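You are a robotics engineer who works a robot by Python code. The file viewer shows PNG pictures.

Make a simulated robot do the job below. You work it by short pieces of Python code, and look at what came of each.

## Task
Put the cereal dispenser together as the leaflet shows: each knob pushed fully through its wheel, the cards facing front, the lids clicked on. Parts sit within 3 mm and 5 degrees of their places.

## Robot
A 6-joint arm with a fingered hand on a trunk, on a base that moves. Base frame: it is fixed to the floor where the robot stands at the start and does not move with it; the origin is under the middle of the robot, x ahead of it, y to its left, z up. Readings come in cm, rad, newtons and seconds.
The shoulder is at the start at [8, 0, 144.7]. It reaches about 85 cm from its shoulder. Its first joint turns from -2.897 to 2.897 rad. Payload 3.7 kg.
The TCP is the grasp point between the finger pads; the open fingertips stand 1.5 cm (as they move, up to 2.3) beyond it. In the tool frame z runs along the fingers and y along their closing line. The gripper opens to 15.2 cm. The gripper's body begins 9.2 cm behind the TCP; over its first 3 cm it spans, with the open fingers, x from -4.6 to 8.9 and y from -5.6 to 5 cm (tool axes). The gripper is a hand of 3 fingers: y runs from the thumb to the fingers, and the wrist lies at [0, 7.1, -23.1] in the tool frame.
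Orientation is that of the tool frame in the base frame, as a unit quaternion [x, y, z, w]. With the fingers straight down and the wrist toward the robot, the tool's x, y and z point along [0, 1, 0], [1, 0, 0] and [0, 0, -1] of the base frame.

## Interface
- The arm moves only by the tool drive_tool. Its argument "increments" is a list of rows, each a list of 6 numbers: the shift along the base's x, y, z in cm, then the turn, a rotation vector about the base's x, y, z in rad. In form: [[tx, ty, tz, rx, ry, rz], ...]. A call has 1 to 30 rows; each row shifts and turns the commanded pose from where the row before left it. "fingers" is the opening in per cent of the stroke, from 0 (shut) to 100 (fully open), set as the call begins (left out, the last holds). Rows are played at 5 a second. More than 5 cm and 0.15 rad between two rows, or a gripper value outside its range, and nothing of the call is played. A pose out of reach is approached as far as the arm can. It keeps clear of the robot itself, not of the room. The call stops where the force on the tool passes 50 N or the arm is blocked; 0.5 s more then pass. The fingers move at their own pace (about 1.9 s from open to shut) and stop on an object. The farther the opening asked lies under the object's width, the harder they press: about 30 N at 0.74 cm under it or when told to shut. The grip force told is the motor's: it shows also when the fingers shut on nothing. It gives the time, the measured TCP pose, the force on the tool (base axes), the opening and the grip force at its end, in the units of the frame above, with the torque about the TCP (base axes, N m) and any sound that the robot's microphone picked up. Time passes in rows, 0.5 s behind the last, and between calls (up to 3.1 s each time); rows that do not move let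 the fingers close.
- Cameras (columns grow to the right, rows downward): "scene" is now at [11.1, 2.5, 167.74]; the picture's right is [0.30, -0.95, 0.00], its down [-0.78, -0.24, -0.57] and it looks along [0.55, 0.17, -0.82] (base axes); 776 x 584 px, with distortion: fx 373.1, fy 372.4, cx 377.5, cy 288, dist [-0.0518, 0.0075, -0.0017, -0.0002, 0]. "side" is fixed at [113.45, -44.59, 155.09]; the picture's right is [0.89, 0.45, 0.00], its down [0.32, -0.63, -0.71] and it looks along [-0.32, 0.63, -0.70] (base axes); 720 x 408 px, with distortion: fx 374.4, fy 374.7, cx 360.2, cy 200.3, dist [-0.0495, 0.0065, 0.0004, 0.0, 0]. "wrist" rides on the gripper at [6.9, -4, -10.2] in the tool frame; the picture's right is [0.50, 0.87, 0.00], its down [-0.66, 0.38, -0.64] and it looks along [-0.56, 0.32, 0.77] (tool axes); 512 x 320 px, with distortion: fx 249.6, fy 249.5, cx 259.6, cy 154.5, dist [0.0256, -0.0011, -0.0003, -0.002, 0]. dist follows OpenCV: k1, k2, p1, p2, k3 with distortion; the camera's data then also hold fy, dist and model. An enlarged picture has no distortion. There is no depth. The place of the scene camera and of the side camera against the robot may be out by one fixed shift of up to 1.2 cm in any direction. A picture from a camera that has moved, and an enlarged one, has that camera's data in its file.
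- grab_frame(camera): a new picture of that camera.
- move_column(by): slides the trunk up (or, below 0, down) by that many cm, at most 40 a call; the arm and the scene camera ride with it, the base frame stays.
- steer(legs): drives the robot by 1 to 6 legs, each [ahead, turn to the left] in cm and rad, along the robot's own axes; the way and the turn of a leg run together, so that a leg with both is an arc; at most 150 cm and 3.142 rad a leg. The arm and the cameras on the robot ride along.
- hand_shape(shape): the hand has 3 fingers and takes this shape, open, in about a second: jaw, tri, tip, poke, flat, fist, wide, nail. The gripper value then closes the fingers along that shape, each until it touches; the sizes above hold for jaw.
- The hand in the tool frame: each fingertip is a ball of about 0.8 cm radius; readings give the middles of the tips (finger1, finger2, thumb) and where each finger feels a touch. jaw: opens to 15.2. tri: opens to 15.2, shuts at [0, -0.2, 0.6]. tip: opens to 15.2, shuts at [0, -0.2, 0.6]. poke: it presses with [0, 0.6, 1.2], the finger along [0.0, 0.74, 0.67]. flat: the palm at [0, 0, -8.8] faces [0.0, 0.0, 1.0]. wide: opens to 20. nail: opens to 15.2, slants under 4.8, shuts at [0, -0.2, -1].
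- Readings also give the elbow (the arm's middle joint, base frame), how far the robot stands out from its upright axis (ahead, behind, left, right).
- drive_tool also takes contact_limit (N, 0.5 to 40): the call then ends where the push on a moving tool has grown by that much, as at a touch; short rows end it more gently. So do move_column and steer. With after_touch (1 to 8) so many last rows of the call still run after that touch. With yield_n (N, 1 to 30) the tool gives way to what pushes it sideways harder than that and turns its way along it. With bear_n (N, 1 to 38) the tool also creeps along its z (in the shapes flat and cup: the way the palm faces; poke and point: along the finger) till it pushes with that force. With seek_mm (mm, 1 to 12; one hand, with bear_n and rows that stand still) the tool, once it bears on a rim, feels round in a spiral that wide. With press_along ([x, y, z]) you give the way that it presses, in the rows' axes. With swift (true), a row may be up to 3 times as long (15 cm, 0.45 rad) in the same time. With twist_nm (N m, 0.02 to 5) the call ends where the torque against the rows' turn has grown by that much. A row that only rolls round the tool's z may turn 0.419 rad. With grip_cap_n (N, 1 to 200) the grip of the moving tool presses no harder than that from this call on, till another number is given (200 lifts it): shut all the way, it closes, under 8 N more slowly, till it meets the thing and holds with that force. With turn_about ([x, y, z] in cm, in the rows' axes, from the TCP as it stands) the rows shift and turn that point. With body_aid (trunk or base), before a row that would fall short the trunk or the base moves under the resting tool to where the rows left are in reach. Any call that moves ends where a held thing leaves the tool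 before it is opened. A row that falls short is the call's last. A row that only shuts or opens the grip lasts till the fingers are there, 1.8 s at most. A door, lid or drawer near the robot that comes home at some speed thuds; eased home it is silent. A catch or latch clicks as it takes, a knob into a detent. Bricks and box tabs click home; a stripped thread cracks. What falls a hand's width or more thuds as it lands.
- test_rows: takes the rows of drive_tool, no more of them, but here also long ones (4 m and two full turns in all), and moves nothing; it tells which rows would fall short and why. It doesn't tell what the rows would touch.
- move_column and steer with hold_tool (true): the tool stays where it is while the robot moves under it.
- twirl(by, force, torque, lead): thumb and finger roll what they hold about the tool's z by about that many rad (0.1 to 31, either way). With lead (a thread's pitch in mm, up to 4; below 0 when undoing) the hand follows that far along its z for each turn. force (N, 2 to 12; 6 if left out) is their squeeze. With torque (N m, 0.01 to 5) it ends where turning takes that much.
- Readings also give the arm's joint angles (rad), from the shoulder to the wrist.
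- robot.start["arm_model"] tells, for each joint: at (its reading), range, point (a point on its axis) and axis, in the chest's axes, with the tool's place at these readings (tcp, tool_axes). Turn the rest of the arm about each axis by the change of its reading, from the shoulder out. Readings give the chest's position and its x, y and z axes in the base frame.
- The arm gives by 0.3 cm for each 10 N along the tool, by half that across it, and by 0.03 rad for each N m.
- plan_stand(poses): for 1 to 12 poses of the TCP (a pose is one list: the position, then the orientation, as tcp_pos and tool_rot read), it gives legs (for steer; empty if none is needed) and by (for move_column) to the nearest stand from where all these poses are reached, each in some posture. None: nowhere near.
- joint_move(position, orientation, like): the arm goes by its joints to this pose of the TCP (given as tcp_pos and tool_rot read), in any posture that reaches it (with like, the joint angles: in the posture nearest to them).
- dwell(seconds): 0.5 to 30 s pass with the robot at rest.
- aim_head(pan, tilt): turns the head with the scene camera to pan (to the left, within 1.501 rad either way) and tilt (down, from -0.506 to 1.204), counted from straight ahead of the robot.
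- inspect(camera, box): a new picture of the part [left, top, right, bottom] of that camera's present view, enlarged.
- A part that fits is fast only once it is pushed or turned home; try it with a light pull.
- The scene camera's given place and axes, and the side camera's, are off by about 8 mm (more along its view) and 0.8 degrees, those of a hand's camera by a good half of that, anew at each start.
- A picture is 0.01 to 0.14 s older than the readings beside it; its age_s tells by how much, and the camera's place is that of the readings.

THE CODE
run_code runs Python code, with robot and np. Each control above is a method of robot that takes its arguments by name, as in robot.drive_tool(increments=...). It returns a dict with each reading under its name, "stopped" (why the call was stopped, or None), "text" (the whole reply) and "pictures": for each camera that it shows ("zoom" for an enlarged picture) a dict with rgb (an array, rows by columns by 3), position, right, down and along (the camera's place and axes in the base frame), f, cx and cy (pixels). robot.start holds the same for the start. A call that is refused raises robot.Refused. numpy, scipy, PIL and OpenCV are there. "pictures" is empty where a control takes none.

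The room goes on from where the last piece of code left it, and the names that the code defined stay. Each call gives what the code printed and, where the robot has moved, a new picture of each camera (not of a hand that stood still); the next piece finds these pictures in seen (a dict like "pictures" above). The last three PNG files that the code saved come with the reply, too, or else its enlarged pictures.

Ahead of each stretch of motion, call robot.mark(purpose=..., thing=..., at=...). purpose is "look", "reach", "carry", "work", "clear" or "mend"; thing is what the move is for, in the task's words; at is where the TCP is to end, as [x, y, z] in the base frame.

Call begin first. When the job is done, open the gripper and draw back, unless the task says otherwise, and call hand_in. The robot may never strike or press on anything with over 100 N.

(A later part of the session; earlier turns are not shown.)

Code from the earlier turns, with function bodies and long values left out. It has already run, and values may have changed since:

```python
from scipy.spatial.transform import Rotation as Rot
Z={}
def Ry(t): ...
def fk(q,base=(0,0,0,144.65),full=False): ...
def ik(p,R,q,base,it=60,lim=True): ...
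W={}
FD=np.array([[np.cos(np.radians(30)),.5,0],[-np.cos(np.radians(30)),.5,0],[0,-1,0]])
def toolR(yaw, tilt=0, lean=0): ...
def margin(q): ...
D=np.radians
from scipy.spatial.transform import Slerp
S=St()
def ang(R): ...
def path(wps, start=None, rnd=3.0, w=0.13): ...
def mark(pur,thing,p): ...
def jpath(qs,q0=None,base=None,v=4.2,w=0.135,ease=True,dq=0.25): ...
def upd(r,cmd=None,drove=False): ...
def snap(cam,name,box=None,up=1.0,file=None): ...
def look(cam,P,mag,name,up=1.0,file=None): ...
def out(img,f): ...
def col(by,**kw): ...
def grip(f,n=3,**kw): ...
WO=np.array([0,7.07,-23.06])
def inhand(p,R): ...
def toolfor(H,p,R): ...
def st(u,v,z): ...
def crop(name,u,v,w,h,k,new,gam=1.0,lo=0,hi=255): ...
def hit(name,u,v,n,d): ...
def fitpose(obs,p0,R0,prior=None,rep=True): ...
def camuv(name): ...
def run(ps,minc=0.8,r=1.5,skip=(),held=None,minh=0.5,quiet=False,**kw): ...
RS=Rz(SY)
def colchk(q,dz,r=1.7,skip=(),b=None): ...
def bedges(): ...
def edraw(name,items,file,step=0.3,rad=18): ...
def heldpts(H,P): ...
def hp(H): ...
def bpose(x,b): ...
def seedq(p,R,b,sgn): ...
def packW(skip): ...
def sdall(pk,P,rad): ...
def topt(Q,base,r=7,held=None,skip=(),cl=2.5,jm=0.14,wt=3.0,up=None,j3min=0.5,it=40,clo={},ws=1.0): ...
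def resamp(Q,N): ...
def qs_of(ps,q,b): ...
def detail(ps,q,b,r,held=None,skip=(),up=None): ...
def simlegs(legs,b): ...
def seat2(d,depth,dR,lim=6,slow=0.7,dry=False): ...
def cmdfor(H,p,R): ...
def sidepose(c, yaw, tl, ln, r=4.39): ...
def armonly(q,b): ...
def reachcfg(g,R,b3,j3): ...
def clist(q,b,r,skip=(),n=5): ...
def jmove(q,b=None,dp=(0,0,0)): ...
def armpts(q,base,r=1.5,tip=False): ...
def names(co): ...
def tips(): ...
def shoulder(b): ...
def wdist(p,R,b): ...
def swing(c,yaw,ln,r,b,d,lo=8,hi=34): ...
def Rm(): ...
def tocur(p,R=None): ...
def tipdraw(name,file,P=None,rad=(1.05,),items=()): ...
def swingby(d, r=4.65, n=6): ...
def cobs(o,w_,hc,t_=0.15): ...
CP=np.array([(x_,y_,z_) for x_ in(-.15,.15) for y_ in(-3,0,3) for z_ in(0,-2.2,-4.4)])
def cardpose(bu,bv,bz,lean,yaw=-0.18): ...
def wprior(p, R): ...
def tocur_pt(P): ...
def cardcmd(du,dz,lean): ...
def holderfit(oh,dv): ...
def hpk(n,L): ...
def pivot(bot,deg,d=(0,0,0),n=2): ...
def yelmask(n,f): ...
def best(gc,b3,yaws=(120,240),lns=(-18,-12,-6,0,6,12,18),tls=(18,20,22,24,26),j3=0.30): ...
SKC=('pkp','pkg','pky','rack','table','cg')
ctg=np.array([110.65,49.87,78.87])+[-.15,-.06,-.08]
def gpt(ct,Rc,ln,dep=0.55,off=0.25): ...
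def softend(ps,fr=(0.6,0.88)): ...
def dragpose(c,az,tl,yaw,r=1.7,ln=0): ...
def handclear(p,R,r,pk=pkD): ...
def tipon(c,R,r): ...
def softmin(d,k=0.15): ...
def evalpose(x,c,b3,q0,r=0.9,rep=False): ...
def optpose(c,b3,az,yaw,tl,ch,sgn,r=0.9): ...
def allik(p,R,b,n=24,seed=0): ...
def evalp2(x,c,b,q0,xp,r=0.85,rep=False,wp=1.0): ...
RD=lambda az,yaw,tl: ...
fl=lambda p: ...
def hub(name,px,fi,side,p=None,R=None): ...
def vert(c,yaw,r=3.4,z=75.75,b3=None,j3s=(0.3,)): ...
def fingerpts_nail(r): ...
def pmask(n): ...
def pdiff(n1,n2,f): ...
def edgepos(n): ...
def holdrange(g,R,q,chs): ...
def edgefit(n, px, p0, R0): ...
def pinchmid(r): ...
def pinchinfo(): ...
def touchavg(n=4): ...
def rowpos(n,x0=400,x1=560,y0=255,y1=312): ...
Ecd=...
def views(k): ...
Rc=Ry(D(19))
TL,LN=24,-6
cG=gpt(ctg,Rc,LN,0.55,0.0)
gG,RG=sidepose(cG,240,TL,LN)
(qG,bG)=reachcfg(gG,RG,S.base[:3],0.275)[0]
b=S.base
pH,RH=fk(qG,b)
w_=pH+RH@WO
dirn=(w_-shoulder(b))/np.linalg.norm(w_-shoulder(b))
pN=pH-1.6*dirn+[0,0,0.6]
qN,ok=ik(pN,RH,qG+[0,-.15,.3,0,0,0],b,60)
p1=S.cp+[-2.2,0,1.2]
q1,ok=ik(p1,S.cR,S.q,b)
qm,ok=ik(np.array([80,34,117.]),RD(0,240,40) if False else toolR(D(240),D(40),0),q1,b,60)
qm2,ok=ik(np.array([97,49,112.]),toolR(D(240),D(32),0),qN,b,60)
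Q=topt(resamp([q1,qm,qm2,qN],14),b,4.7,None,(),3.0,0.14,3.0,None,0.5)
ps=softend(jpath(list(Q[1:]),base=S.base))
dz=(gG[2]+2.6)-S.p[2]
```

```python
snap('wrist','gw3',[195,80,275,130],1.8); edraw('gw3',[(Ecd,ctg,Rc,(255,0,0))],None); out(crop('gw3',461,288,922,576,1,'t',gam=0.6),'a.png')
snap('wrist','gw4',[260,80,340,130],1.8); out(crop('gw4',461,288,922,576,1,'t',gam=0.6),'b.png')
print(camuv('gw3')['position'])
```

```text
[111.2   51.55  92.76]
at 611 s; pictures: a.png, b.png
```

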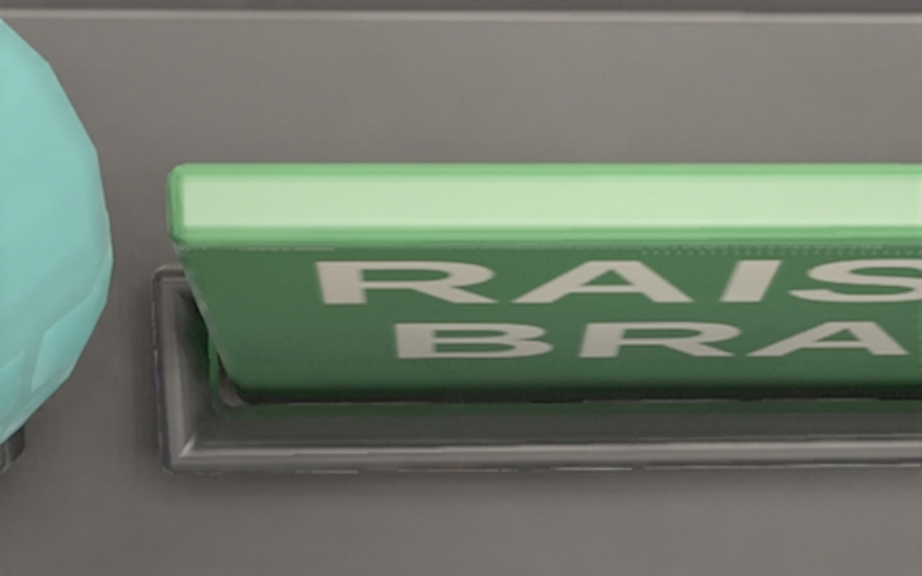

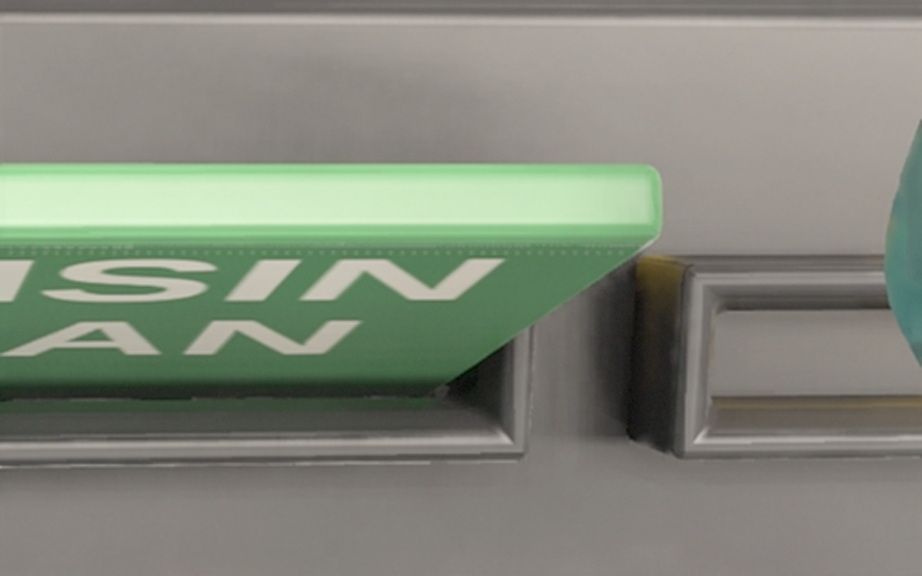

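```python
oc=[('gw3',168,164,(0.19,3,0)),('gw3',168,246,(-0.19,3,0)),('gw4',661,164,(0.19,-3,0)),('gw4',661,243,(-0.19,-3,0))]
cg2,Rc2=fitpose(oc,ctg,Rc,prior=[.3,.3,.1,.002,.002,.03])
for n,p in (('gw3',(168,205)),('gw4',(661,203))): print(hit(n,*p,[0,0,1],78.75))
print('lower visible',hit('gw3',240,402,[0,0,1],75.2),hit('gw4',435,396,[0,0,1],75.2),hit('gw3',240,402,[0,0,1],74.7))
T_=tips(); TP=[S.p+S.R@(FD[k]*4.39+[0,0,.6]) for k in (0,2)]
for dz in (-2.6,-2.8,-3.0):
    print(dz,[np.round(Rc2.T@(t+[0,0,dz]-cg2),2) for t in TP])
```

```text
fit [110.52  49.75  78.72] rpy [-0.   18.99 -0.14] res [1.4 1.3 2.  2.4]
[110.53  52.75  78.75]
[110.52  46.77  78.75]
lower visible [109.21  52.69  75.2 ] [109.18  46.92  75.2 ] [109.15  52.72  74.7 ]
-2.6 [array([-0.19, -3.81, -0.3 ]), array([ 0.04,  3.76, -1.06])]
-2.8 [array([-0.13, -3.81, -0.49]), array([ 0.11,  3.76, -1.25])]
-3.0 [array([-0.06, -3.81, -0.68]), array([ 0.17,  3.76, -1.44])]
at 611 s; pictures: none, as the robot has not moved
```

```python
print(colchk(S.q,-2.8,4.7,SKC),clist(S.q,tuple(S.base[:3])+(S.base[3]-2.8,),4.7,skip=SKC,n=3))
r=col(-2.78,contact_limit=3)
TP=[S.p+S.R@(FD[k]*4.39+[0,0,.6]) for k in (0,2)]; print([np.round(Rc2.T@(t-cg2),2) for t in TP]); print(tips())
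snap('wrist','gw5',[170,45,370,170],1.8); tipdraw('gw5','a.png',rad=(0.8,),items=[(Ecd,cg2,Rc2,(255,0,0))])
look('side',ctg+[0,0,0],6,'gs3',up=1.5); tipdraw('gs3','b.png',items=[(Ecd,cg2,Rc2,(255,0,0))])
look('side',(76,43,103),4,'gs3b',up=1.5,file='c.png')
```

```text
(0.78, 'BL', np.float64(-1.9)) [('BL', 0.9), ('leaf', 1.1), ('HL', 3.2)]
stop: None | p [107.96  49.78  77.51] ang [240.09  24.24  -5.97] F [ 0.1   0.59 -0.4 ] M [-0.01 -0.02  0.02] w 7.62 g 0.0 
   q [ 0.01  1.1   0.27  0.8  -0.76  1.49] base [ 30.41  45.7    0.01 118.91] cmd [107.94  49.77  77.48]
   fingertips: [[4.04, 2.25, 0.67], [-4.09, 2.36, 0.54], [0.01, -4.68, 0.66]]
[array([-0.13, -3.71, -0.53]), array([ 0.1 ,  3.85, -1.3 ])]
[[110.4   45.88  78.28]
 [103.87  49.52  75.09]
 [110.36  53.85  77.44]]
at 613 s; pictures: scene, wrist, side, a.png, b.png, c.png
```

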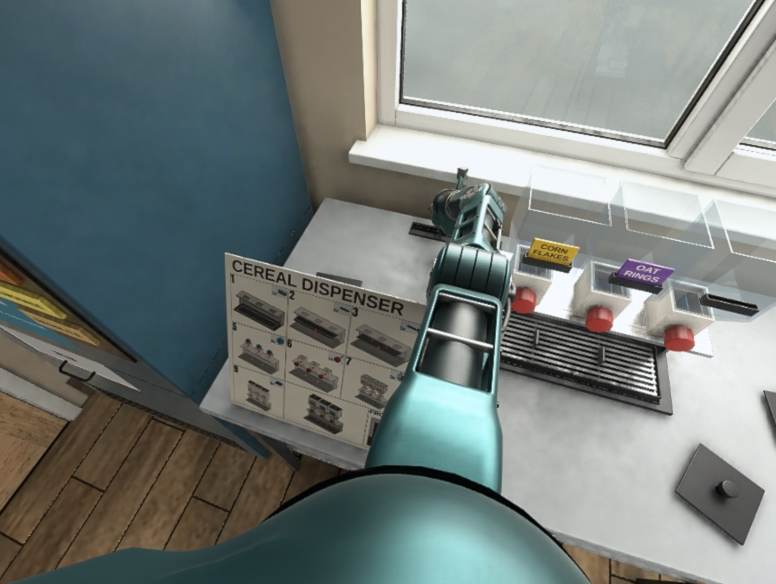

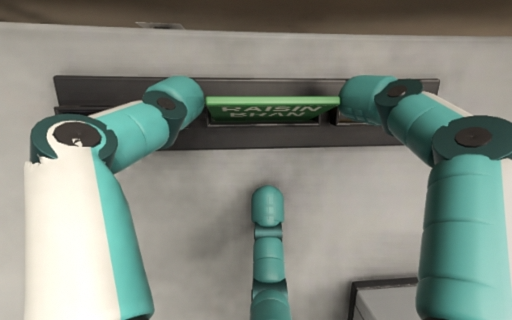

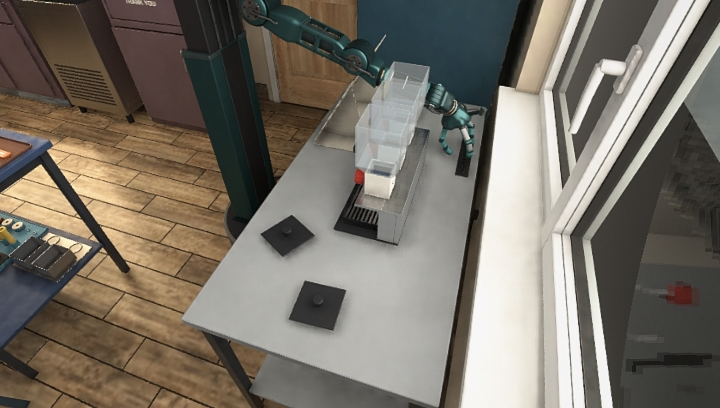

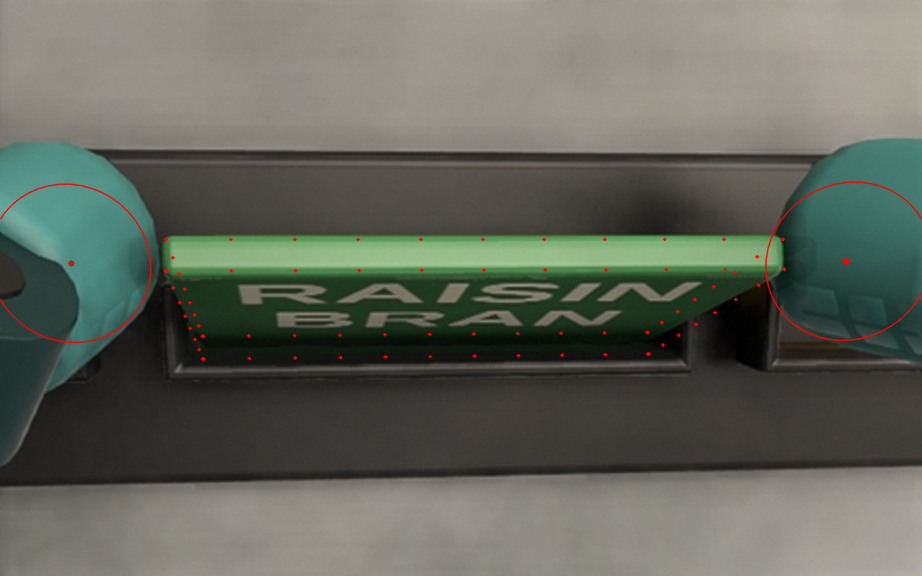

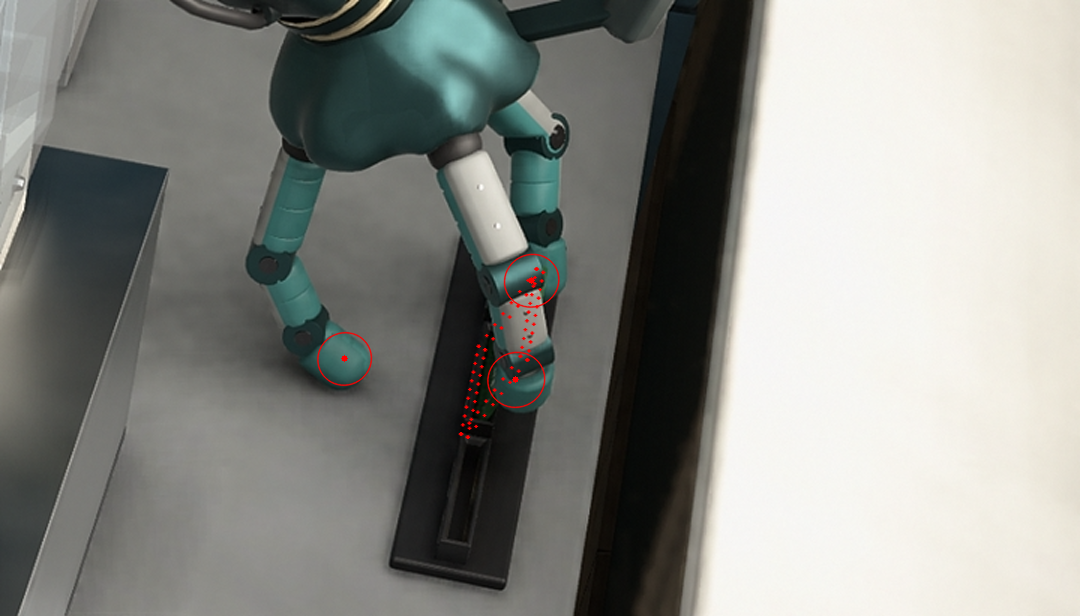

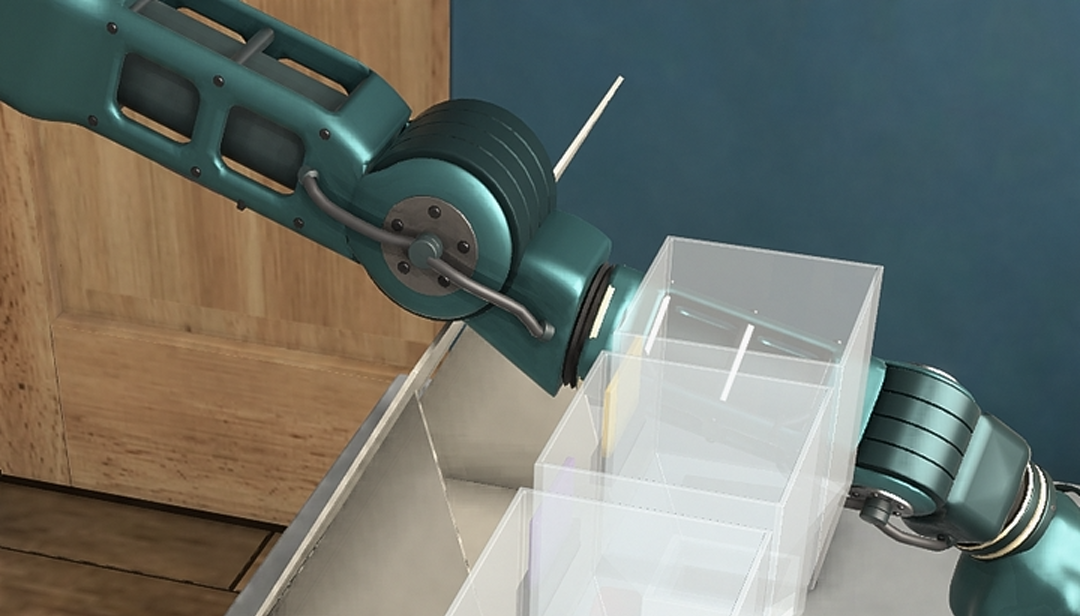

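```python
PAIR=[0,2]
r=grip(41,n=3,grip_cap_n=1.2); pinchinfo()
r=grip(41,n=2,grip_cap_n=4); pinchinfo()
T_=tips(); print([np.round(Rc2.T@(T_[k]-cg2),2) for k in PAIR])
snap('wrist','gw6',[170,45,370,170],1.8); tipdraw('gw6','a.png',rad=(0.8,),items=[(Ecd,cg2,Rc2,(255,0,0))])
```

```text
stop: None | p [107.98  49.77  77.54] ang [240.06  24.27  -5.99] F [ 0.31 -0.56 -0.6 ] M [0.01 0.02 0.02] w 7.02 g 1.4 
   q [ 0.01  1.1   0.27  0.8  -0.76  1.49] base [ 30.41  45.7    0.01 118.9 ] cmd [107.94  49.77  77.48]
   mean force: [0.04, -0.04, -0.03] | fingertips: [[3.71, 2.16, 0.63], [-3.6, 2.16, 0.64], [0.06, -4.31, 0.6]] | touch: [[3.38, 1.51, 0.51], -, [0.29, -3.66, 0.65]] | joints allow a turn about the tool's z of: [0.873, 0.0]
0 r 4.29 touch-tip (world) [-0.01  0.74  0.05]
2 r 4.31 touch-tip (world) [-0.09 -0.68 -0.03]
stop: None | p [107.99  49.8   77.56] ang [240.05  24.27  -5.97] F [-0.15 -0.28  0.2 ] M [-0.02  0.    0.  ] w 6.56 g 4.3 
   q [ 0.01  1.1   0.27  0.8  -0.76  1.49] base [ 30.41  45.7    0.01 118.9 ] cmd [107.94  49.77  77.48]
   mean force: [0.3, 0.03, -0.1] | fingertips: [[3.66, 2.13, 0.62], [-3.12, 1.88, 0.58], [0.02, -4.25, 0.57]] | touch: [[3.35, 1.48, 0.57], -, [0.3, -3.54, 0.75]] | joints allow a turn about the tool's z of: [0.873, 0.0]
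0 r 4.23 touch-tip (world) [ 0.03  0.72 -0.01]
2 r 4.25 touch-tip (world) [-0.03 -0.77 -0.13]
[array([-0.17, -3.58, -0.56]), array([ 0.05,  3.73, -1.23])]
at 615 s; pictures: scene, wrist, side, a.png
```

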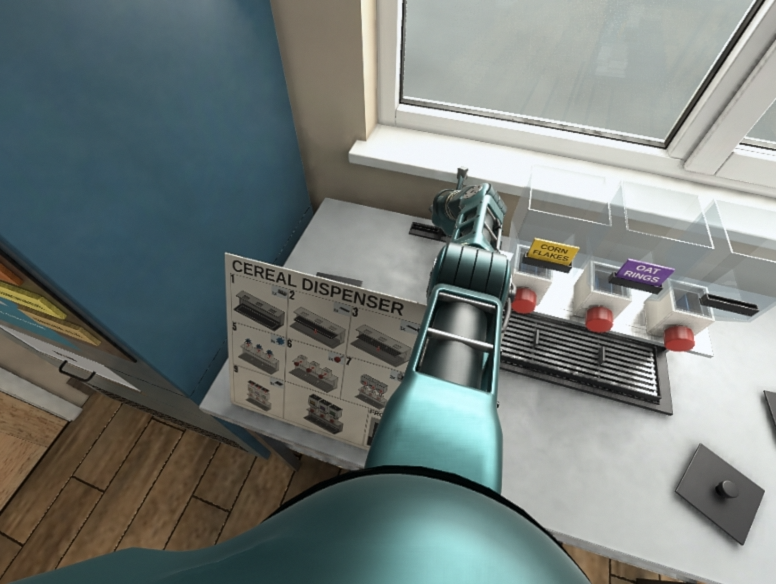

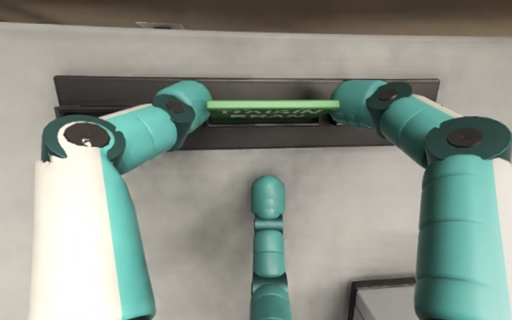

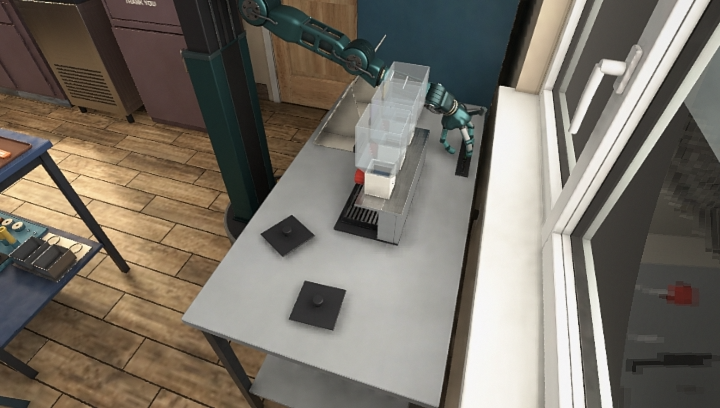

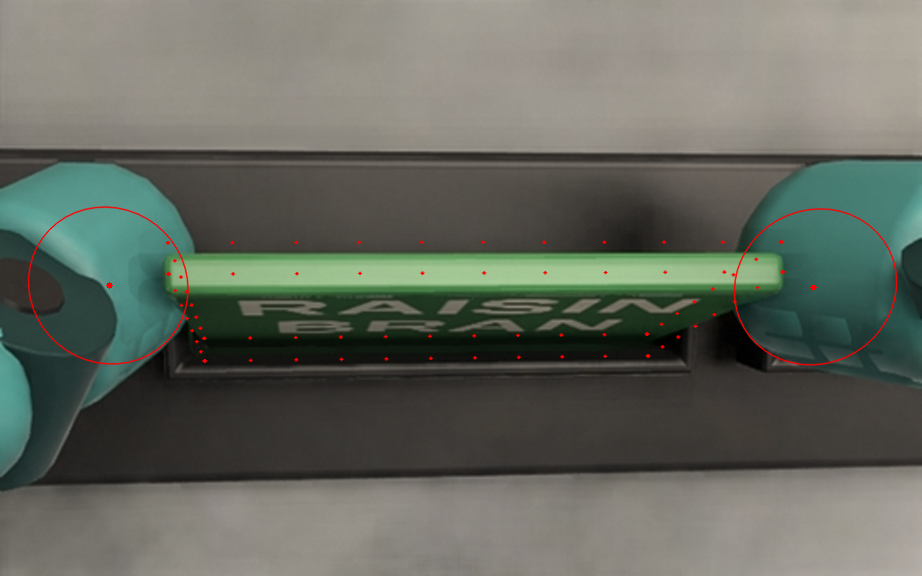

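```python
mark('carry','RAISIN BRAN card',(79.5,10.3,103.5))
r=col(3.0); pinchinfo()
snap('wrist','gw7',[170,45,370,170],1.8); tipdraw('gw7','a.png',rad=(0.8,))
look('side',ctg+[0,0,1.5],6,'gs4',up=1.5); tipdraw('gs4','b.png',items=[(Ecd,cg2+[-0.17,0,3],Ry(D(17)),(255,0,0))])
```

```text
stop: None | p [107.91  49.79  80.37] ang [240.06  24.09  -5.96] F [-0.07  0.21  0.2 ] M [0.02 0.02 0.04] w 6.54 g 4.3 
   q [ 0.01  1.1   0.27  0.79 -0.77  1.5 ] base [ 30.41  45.7    0.01 121.7 ] cmd [107.94  49.77  80.48]
   fingertips: [[3.75, 2.08, 0.6], [-3.12, 1.88, 0.58], [0.02, -4.25, 0.57]] | touch: [[3.37, 1.63, 0.5], -, [0.29, -3.6, 0.64]]
0 r 4.29 touch-tip (world) [-0.14  0.58 -0.01]
2 r 4.25 touch-tip (world) [-0.05 -0.7  -0.03]
at 616 s; pictures: scene, wrist, side, a.png, b.png
```

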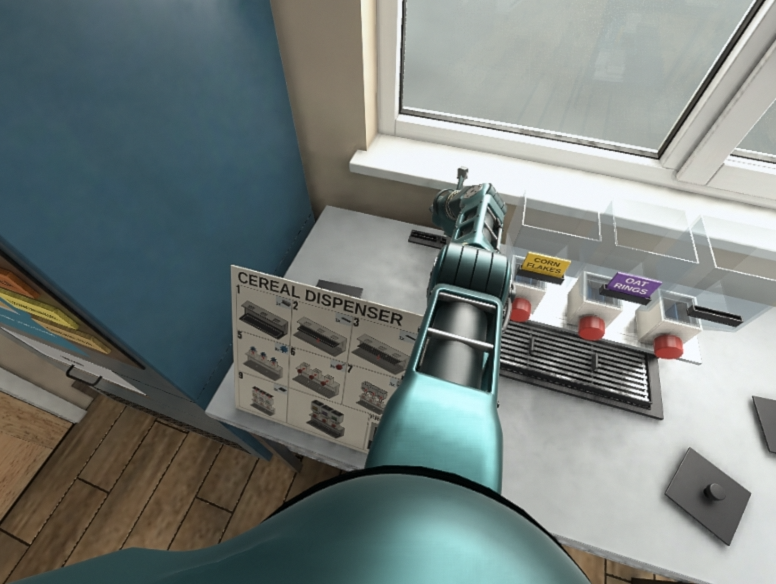

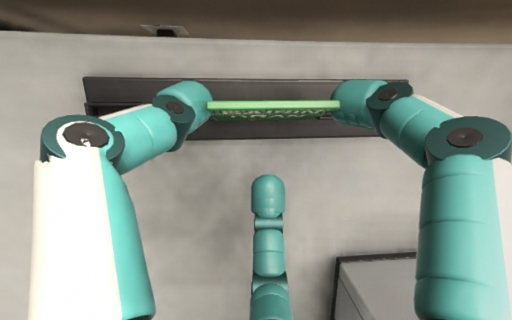

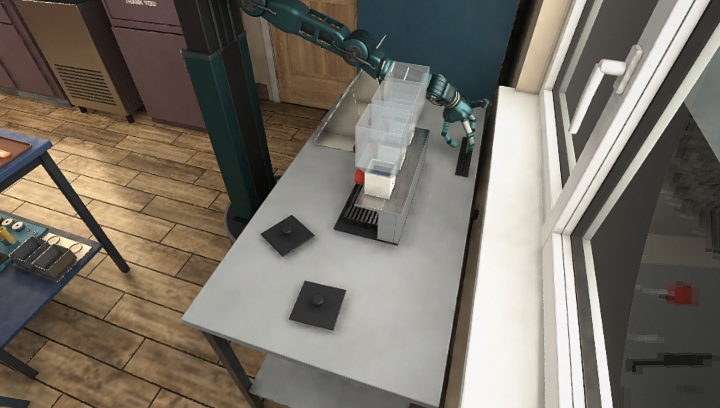

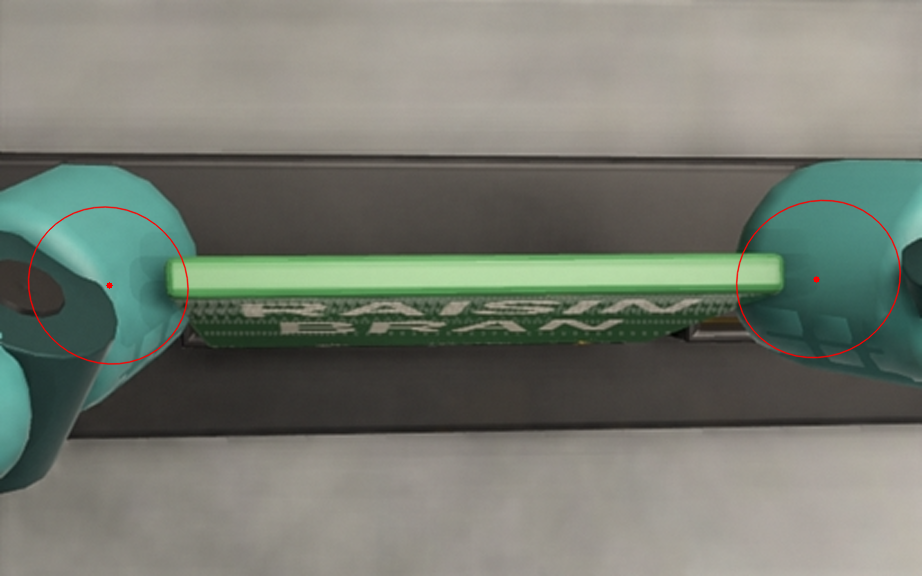

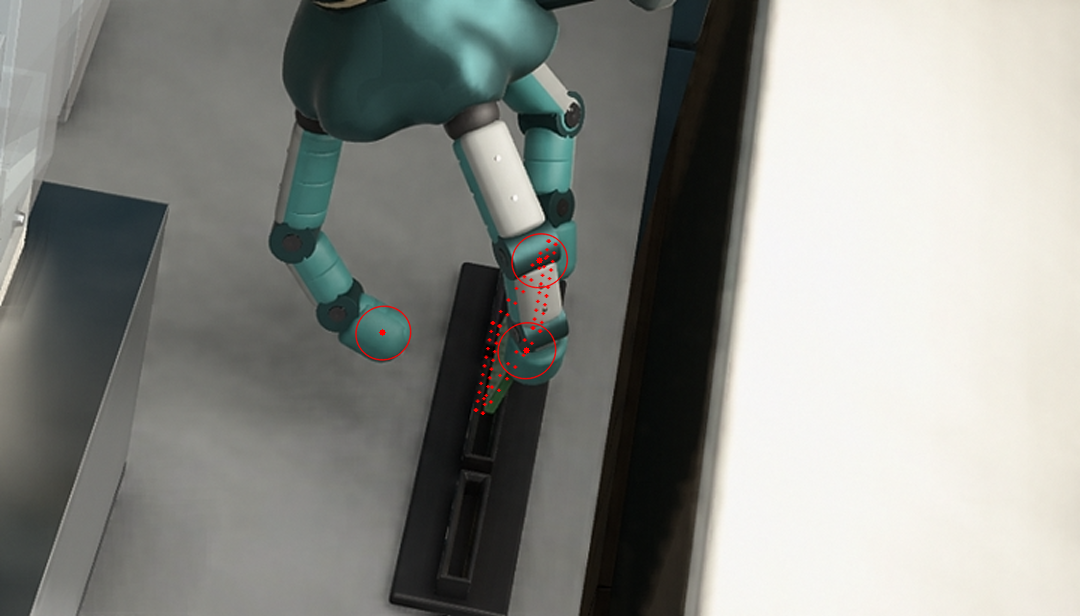

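```python
def gtop(n):
    snap('wrist',n,[190,80,360,140],1.8); a=Z[n]['rgb'].astype(float); m=((a[...,1]>150)&(a[...,1]-a[...,2]>35)&(a[...,0]>a[...,2]+2))
    o=[]
    for x0 in (130,440,740):
        c_=m[:,x0:x0+40].mean(1); ii=np.where(c_>0.5)[0]; o.append((ii[0],ii[-1]) if len(ii) else None)
    return o
print(gtop('gw8'),Z['gw8']['rgb'].shape)
r=robot.dwell(seconds=2); upd(r,(S.cp,S.cR)); print(gtop('gw9')); pinchinfo()
snap('wrist','gw3',[195,85,275,135],1.8); out(crop('gw3',461,288,922,576,1,'t',gam=0.7),'a.png')
snap('wrist','gw4',[270,85,350,135],1.8); out(crop('gw4',461,288,922,576,1,'t',gam=0.7),'b.png')
```

```text
[(np.int64(240), np.int64(277)), (np.int64(238), np.int64(275)), (np.int64(237), np.int64(272))] (576, 922, 3)
[(np.int64(239), np.int64(277)), (np.int64(237), np.int64(275)), (np.int64(237), np.int64(272))]
0 r 4.29 touch-tip (world) [-0.05  0.59 -0.02]
2 r 4.25 touch-tip (world) [-0.   -0.71 -0.04]
at 618 s; pictures: scene, wrist, side, a.png, b.png
```

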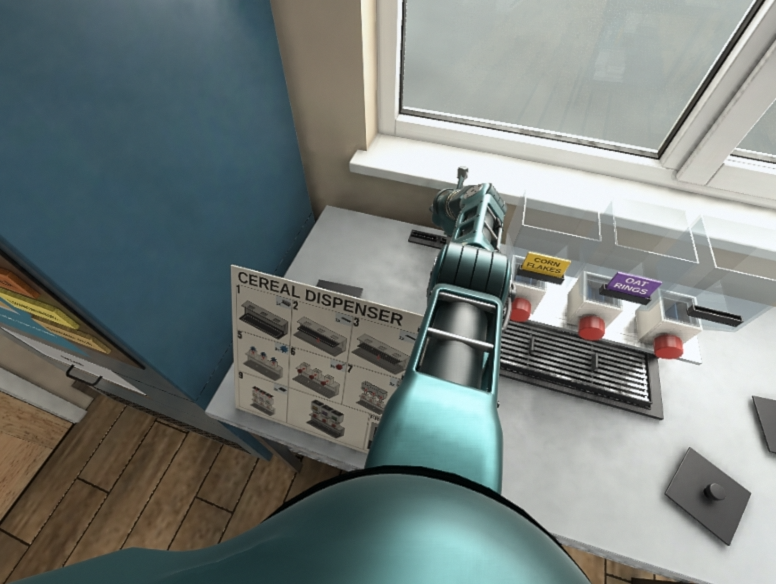

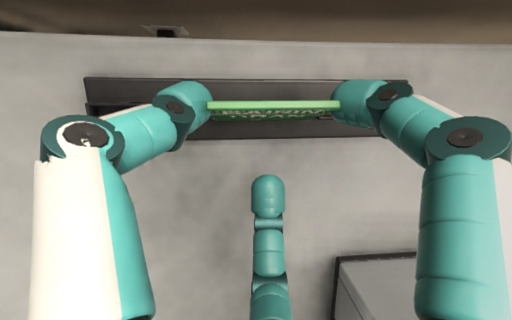

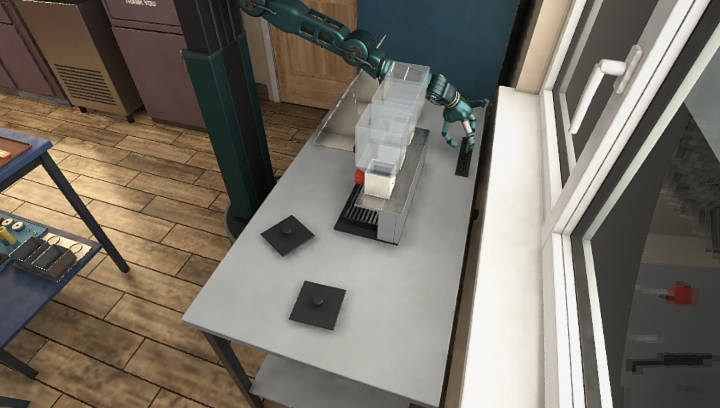

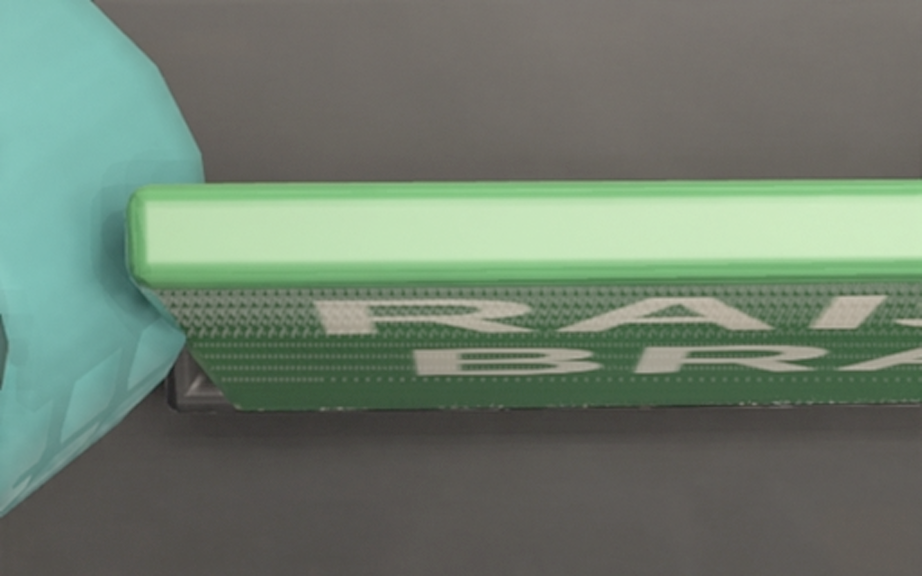

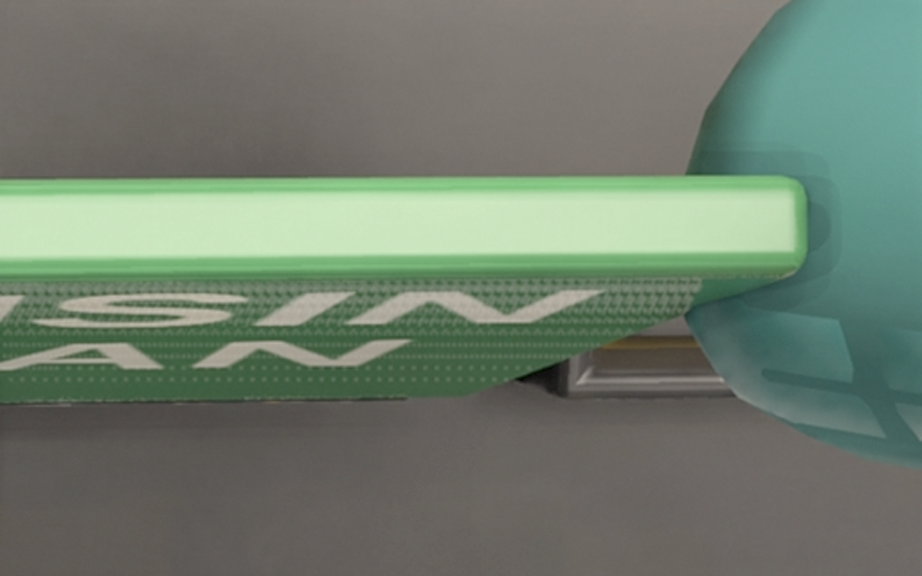

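```python
oc=[('gw3',124,184,(0.19,3,0)),('gw3',124,287,(-0.19,3,0)),('gw4',807,175,(0.19,-3,0)),('gw4',807,275,(-0.19,-3,0)),('gw3',238,410,(-0.19,2.97,-4.35)),('gw4',470,396,(-0.19,-2.97,-4.35))]
pg,Rg=fitpose(oc,cg2+[-0.17,0,2.82],Ry(D(17)),prior=[.3,.3,.2,.01,.05,.03])
Hc=inhand(pg,Rg); HP=heldpts(Hc,CP)
T_=tips(); print([np.round(Rg.T@(T_[k]-pg),2) for k in PAIR])
for ch in (132,135,138,141,144,147):
    b=tuple(S.base[:3])+(ch,)
    o=[]
    for pose in (cardpose(81.75,10.38,102.4,7),cardpose(82.42,10.38,100.35,7)):
        p,R=toolfor(Hc,*pose); q,ok=seedq(p,R,b,1); o.append((np.round(q,2),ok,round(margin(q),2),round(wdist(p,R,b),1)))
    print(ch,o,clist(q,b,4.25,skip=('BR','HR'),n=2))
print(ang(R),p)
```

```text
fit [110.38  49.77  81.75] rpy [-0.75 13.97 -0.11] res [0.9 2.4 1.8 1.7 4.7 3.3]
[array([ 0.03, -3.6 , -0.59]), array([ 0.13,  3.72, -1.26])]
132 [(array([ 1.07,  0.61,  1.61,  1.3 , -1.83,  1.4 ]), True, 0.18, np.float64(47.1)), (array([ 1.06,  0.59,  1.56,  1.28, -1.8 ,  1.33]), True, 0.2, np.float64(48.1))] [('BM', 1.7), ('cp', 3.7)]
135 [(array([ 1.07,  0.57,  1.56,  1.28, -1.81,  1.31]), True, 0.2, np.float64(48.1)), (array([ 1.06,  0.55,  1.51,  1.26, -1.78,  1.24]), True, 0.23, np.float64(49.1))] [('BM', 1.7), ('cp', 3.7)]
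138 [(array([ 1.07,  0.53,  1.5 ,  1.26, -1.78,  1.21]), True, 0.23, np.float64(49.1)), (array([ 1.06,  0.52,  1.44,  1.24, -1.75,  1.15]), True, 0.26, np.float64(50.3))] [('BM', 1.7), ('cp', 3.7)]
141 [(array([ 1.07,  0.51,  1.43,  1.24, -1.75,  1.12]), True, 0.26, np.float64(50.4)), (array([ 1.06,  0.5 ,  1.36,  1.23, -1.71,  1.05]), True, 0.29, np.float64(51.6))] [('BM', 1.7), ('cp', 3.7)]
144 [(array([ 1.07,  0.49,  1.35,  1.23, -1.72,  1.02]), True, 0.29, np.float64(51.8)), (array([ 1.06,  0.49,  1.26,  1.22, -1.68,  0.95]), True, 0.33, np.float64(53.1))] [('BM', 1.7), ('cp', 3.7)]
147 [(array([ 1.07,  0.48,  1.24,  1.22, -1.68,  0.92]), True, 0.33, np.float64(53.3)), (array([ 1.06,  0.49,  1.14,  1.21, -1.64,  0.84]), True, 0.37, np.float64(54.7))] [('BM', 1.7), ('cp', 3.7)]
[237.06  44.99  -6.99] [ 80.13  10.42 102.68]
at 618 s; pictures: none, as the robot has not moved
```

```python
W.pop('cg',None)
CH=142.0; b=tuple(S.base[:3])+(CH,)
p_s,R_s=fk(S.q,b)
pE,RE=toolfor(Hc,*cardpose(81.7,10.38,102.5,7))
qE,ok=seedq(pE,RE,b,1)
sl=Slerp([0,1],Rot.from_matrix([R_s,RE]))
wps=[(np.array([102,50.3,104.5]),R_s,2.8),(np.array([86,49.5,109.5]),sl(0.2).as_matrix(),3.4),(np.array([76.5,42,110]),sl(0.45).as_matrix(),3.4),(np.array([75.3,24,108.5]),sl(0.8).as_matrix(),3.4),(pE+[-2.6,0.6,1.3],RE,3.0),(pE,RE,1.2)]
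ps=path(wps,start=(p_s,R_s),rnd=5)
detail(ps,S.q,b,4.25,held=HP)
```

```text
[106.8  49.9 101.5] yaw 243 tilt 25 m 0.62 j3 0.66 held 13.0 sill (8.72, 'BL') 
[104.5  50.1 102.9] yaw 243 tilt 25 m 0.92 j3 0.97 held 13.8 BL (9.05, 'BL') 
[101.8  50.2 104.3] yaw 243 tilt 25 m 0.80 j3 1.22 held 11.5 BL (8.75, 'BL') 
[ 99.1  50.1 105.4] yaw 243 tilt 26 m 0.71 j3 1.42 held 9.5 BL (7.26, 'BL') 
[ 96.   50.  106.4] yaw 243 tilt 26 m 0.63 j3 1.61 held 7.5 BL (5.42, 'BL') 
[ 92.9  49.8 107.3] yaw 243 tilt 27 m 0.55 j3 1.79 held 6.4 BL (4.13, 'BL') 
[ 89.8  49.7 108.3] yaw 243 tilt 28 m 0.48 j3 1.95 held 6.1 BL (4.06, 'BL') 
[ 86.8  49.  109.1] yaw 243 tilt 29 m 0.42 j3 2.09 held 5.5 BL (3.79, 'BL') 
[ 84.   47.7 109.5] yaw 243 tilt 30 m 0.35 j3 2.21 held 4.2 BL (2.76, 'BL') 
[ 81.3  45.8 109.7] yaw 244 tilt 31 m 0.25 j3 2.32 held 2.3 BL (1.31, 'BL') 
[ 78.9  43.7 109.9] yaw 244 tilt 33 m 0.17 j3 2.40 held 2.0 BL (1.73, 'BL') 
[ 77.2  41.2 109.8] yaw 244 tilt 34 m 0.13 j3 2.43 held 3.7 BL (3.17, 'BL') 
[ 76.3  38.3 109.7] yaw 244 tilt 36 m 0.14 j3 2.42 held 4.5 cy (3.91, 'BL') 
[ 76.   35.  109.4] yaw 244 tilt 37 m 0.20 j3 2.37 held 4.6 cy (3.89, 'BL') 
[ 75.8  31.8 109.1] yaw 245 tilt 38 m 0.24 j3 2.30 held 4.6 cy (4.07, 'BL') 
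[ 75.6  28.5 108.9] yaw 245 tilt 39 m 0.22 j3 2.22 held 4.7 cy (4.27, 'BL') 
[ 75.5  25.2 108.5] yaw 245 tilt 41 m 0.20 j3 2.13 held 4.7 cp (4.44, 'BL') 
[ 75.6  22.2 108.1] yaw 246 tilt 42 m 0.19 j3 2.03 held 4.4 cp (4.27, 'BM') 
[ 75.8  19.4 107.7] yaw 246 tilt 43 m 0.19 j3 1.92 held 4.1 cp (4.03, 'BM') 
[ 76.2  16.5 107.1] yaw 246 tilt 44 m 0.19 j3 1.80 held 3.7 cp (3.7, 'BM') 
[ 76.5  13.9 106.6] yaw 246 tilt 45 m 0.20 j3 1.68 held 3.9 HR (3.35, 'BM') 
[ 77.   12.1 106.2] yaw 246 tilt 45 m 0.21 j3 1.57 held 3.2 HR (2.9, 'BR') 
[ 77.9  10.8 105.6] yaw 246 tilt 45 m 0.23 j3 1.48 held 2.2 HR (2.0, 'BR') 
[ 78.9  10.5 105.1] yaw 246 tilt 45 m 0.25 j3 1.43 held 1.2 HR (0.98, 'BR') 
[ 79.4  10.4 104.8] yaw 246 tilt 45 m 0.27 j3 1.41 held 0.9 HR (0.47, 'BR')
at 618 s; pictures: none, as the robot has not moved
```

```python
CH=145.0; b=tuple(S.base[:3])+(CH,)
p_s,R_s=fk(S.q,b)
wps=[(np.array([102,50.6,105.5]),R_s,2.8),(np.array([83,51.0,108.5]),sl(0.22).as_matrix(),3.4),(np.array([75.8,43.5,109]),sl(0.42).as_matrix(),3.2),(np.array([75.3,24,108.5]),sl(0.8).as_matrix(),3.4),(pE+[-2.8,0.8,1.4],RE,3.0),(pE,RE,1.2)]
ps=path(wps,start=(p_s,R_s),rnd=5)
detail(ps,S.q,b,4.25,held=HP)
```

```text
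[106.7  50.  104.2] yaw 243 tilt 25 m 0.63 j3 0.67 held 15.5 sill (10.2, 'BL') 
[104.   50.3 104.9] yaw 243 tilt 25 m 0.93 j3 0.99 held 13.4 BL (9.36, 'BL') 
[100.8  50.6 105.6] yaw 243 tilt 25 m 0.82 j3 1.25 held 11.0 BL (8.92, 'BL') 
[ 97.8  50.7 106.2] yaw 243 tilt 26 m 0.75 j3 1.45 held 9.0 BL (6.9, 'BL') 
[ 94.5  50.8 106.7] yaw 243 tilt 27 m 0.68 j3 1.64 held 7.6 BL (5.39, 'BL') 
[ 91.1  50.8 107.2] yaw 243 tilt 27 m 0.62 j3 1.81 held 7.3 BL (4.95, 'BL') 
[ 87.8  50.9 107.7] yaw 243 tilt 28 m 0.58 j3 1.97 held 7.4 BL (5.1, 'BL') 
[ 84.6  50.5 108.2] yaw 243 tilt 29 m 0.46 j3 2.10 held 7.0 BL (4.84, 'BL') 
[ 81.9  49.4 108.5] yaw 243 tilt 30 m 0.35 j3 2.22 held 5.8 BL (3.86, 'BL') 
[ 79.5  47.4 108.7] yaw 243 tilt 31 m 0.26 j3 2.30 held 4.1 BL (2.51, 'BL') 
[ 77.5  45.  108.9] yaw 244 tilt 33 m 0.20 j3 2.36 held 3.7 BL (2.59, 'BL') 
[ 76.3  42.2 108.9] yaw 244 tilt 34 m 0.18 j3 2.38 held 4.4 cy (3.79, 'BL') 
[ 75.7  39.  108.9] yaw 244 tilt 35 m 0.20 j3 2.36 held 4.7 cy (4.36, 'BL') 
[ 75.6  35.7 108.8] yaw 244 tilt 37 m 0.25 j3 2.31 held 4.8 cy (4.26, 'BL') 
[ 75.5  32.3 108.7] yaw 245 tilt 38 m 0.31 j3 2.24 held 4.8 cy (4.34, 'BL') 
[ 75.4  28.9 108.6] yaw 245 tilt 39 m 0.27 j3 2.17 held 4.8 cy (4.43, 'BL') 
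[ 75.4  25.5 108.4] yaw 245 tilt 41 m 0.25 j3 2.07 held 4.7 cp (4.49, 'BL') 
[ 75.5  22.4 108.1] yaw 245 tilt 42 m 0.23 j3 1.97 held 4.5 cp (4.33, 'BM') 
[ 75.8  19.4 107.7] yaw 246 tilt 43 m 0.22 j3 1.85 held 4.2 cp (4.1, 'BM') 
[ 76.1  16.5 107.2] yaw 246 tilt 44 m 0.22 j3 1.73 held 3.8 cp (3.8, 'BM') 
[ 76.4  13.9 106.7] yaw 246 tilt 45 m 0.23 j3 1.60 held 4.0 HR (3.46, 'BM') 
[ 76.9  11.9 106.2] yaw 246 tilt 45 m 0.24 j3 1.49 held 3.3 HR (2.94, 'BR') 
[ 77.9  10.9 105.6] yaw 246 tilt 45 m 0.26 j3 1.40 held 2.2 HR (2.03, 'BR') 
[ 78.9  10.6 105.1] yaw 246 tilt 45 m 0.29 j3 1.35 held 1.2 HR (0.99, 'BR') 
[ 79.4  10.4 104.8] yaw 246 tilt 45 m 0.30 j3 1.32 held 0.9 HR (0.47, 'BR')
at 618 s; pictures: none, as the robot has not moved
```

```python
r=col(CH-S.base[3]); print(gtop('gwA'))
ps=path(wps,rnd=5)
a_=S.cp; ps=[(a_+(ps[0][0]-a_)*f,S.cR) for f in (0.15,0.5)]+ps
off=np.array([-0.15,0.05,0.0])
ps=[(p+off*min(1,i/10),R) for i,(p,R) in enumerate(ps)]
ps=softend(ps)
r=run(ps,minc=0.3,r=4.25,held=HP,minh=0.6)
pbr=st(0,-12.5,109.08)+[0.18,0.14,0]
def views(k,pb):
    pc,Rcd=hp(Hc); it=[(bedges(),pb,RS,(0,255,0)),(Ecd,pc,Rcd,(255,0,0))]
    look('side',pc-[0,0,2.5],6,'s'+k,up=1.5); edraw('s'+k,it,'a.png',rad=12)
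    snap('wrist','w'+k,[180,55,370,150],1.8); edraw('w'+k,it,'b.png',rad=12)
    look('scene',pc-[0,0,3],6,'c'+k,up=1.5); out(Z['c'+k]['rgb'],'c.png')
views('j1',pbr); print(gtop('gwA')); pinchinfo()
```

```text
stop: None | p [108.04  49.76 103.74] ang [240.06  24.16  -5.99] F [-0.11 -0.08 -0.3 ] M [0.03 0.04 0.02] w 6.54 g 4.0 
   q [ 0.01  1.1   0.27  0.79 -0.77  1.5 ] base [ 30.41  45.7    0.01 144.87] cmd [107.94  49.77 103.79]
   fingertips: [[3.75, 2.08, 0.6], [-3.12, 1.88, 0.58], [0.02, -4.25, 0.57]] | touch: [[3.36, 1.61, 0.48], -, [0.26, -3.55, 0.71]]
[(np.int64(237), np.int64(276)), (np.int64(236), np.int64(274)), (np.int64(236), np.int64(270))]
 rows 29 bad [] margin 0.17 jump 0.32 clear (0.62, 'BR', 28) ('held', (0.92, 'HR', 28)) q [ 1.07  0.48  1.33  1.23 -1.71  1.  ]
stop: None | p [ 79.18  10.42 104.84] ang [237.03  45.12  -6.79] F [-0.69 -0.5   0.9 ] M [-0.02  0.01 -0.01] w 6.53 g 4.0 
   q [ 1.07  0.48  1.32  1.23 -1.71  0.99] base [ 30.41  45.7    0.01 144.9 ] cmd [ 79.26  10.47 104.83]
   fingertips: [[3.75, 2.08, 0.6], [-3.12, 1.88, 0.58], [0.02, -4.25, 0.57]] | touch: [[3.42, 1.61, 0.54], -, [0.31, -3.61, 0.66]] | joints allow a turn about the tool's z of: [1.745, -0.698]
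[(np.int64(234), np.int64(240)), (np.int64(232), np.int64(239)), (np.int64(231), np.int64(237))]
0 r 4.29 touch-tip (world) [-0.06  0.57 -0.04]
2 r 4.25 touch-tip (world) [-0.01 -0.71 -0.05]
at 627 s; pictures: scene, wrist, side, a.png, b.png, c.png
```

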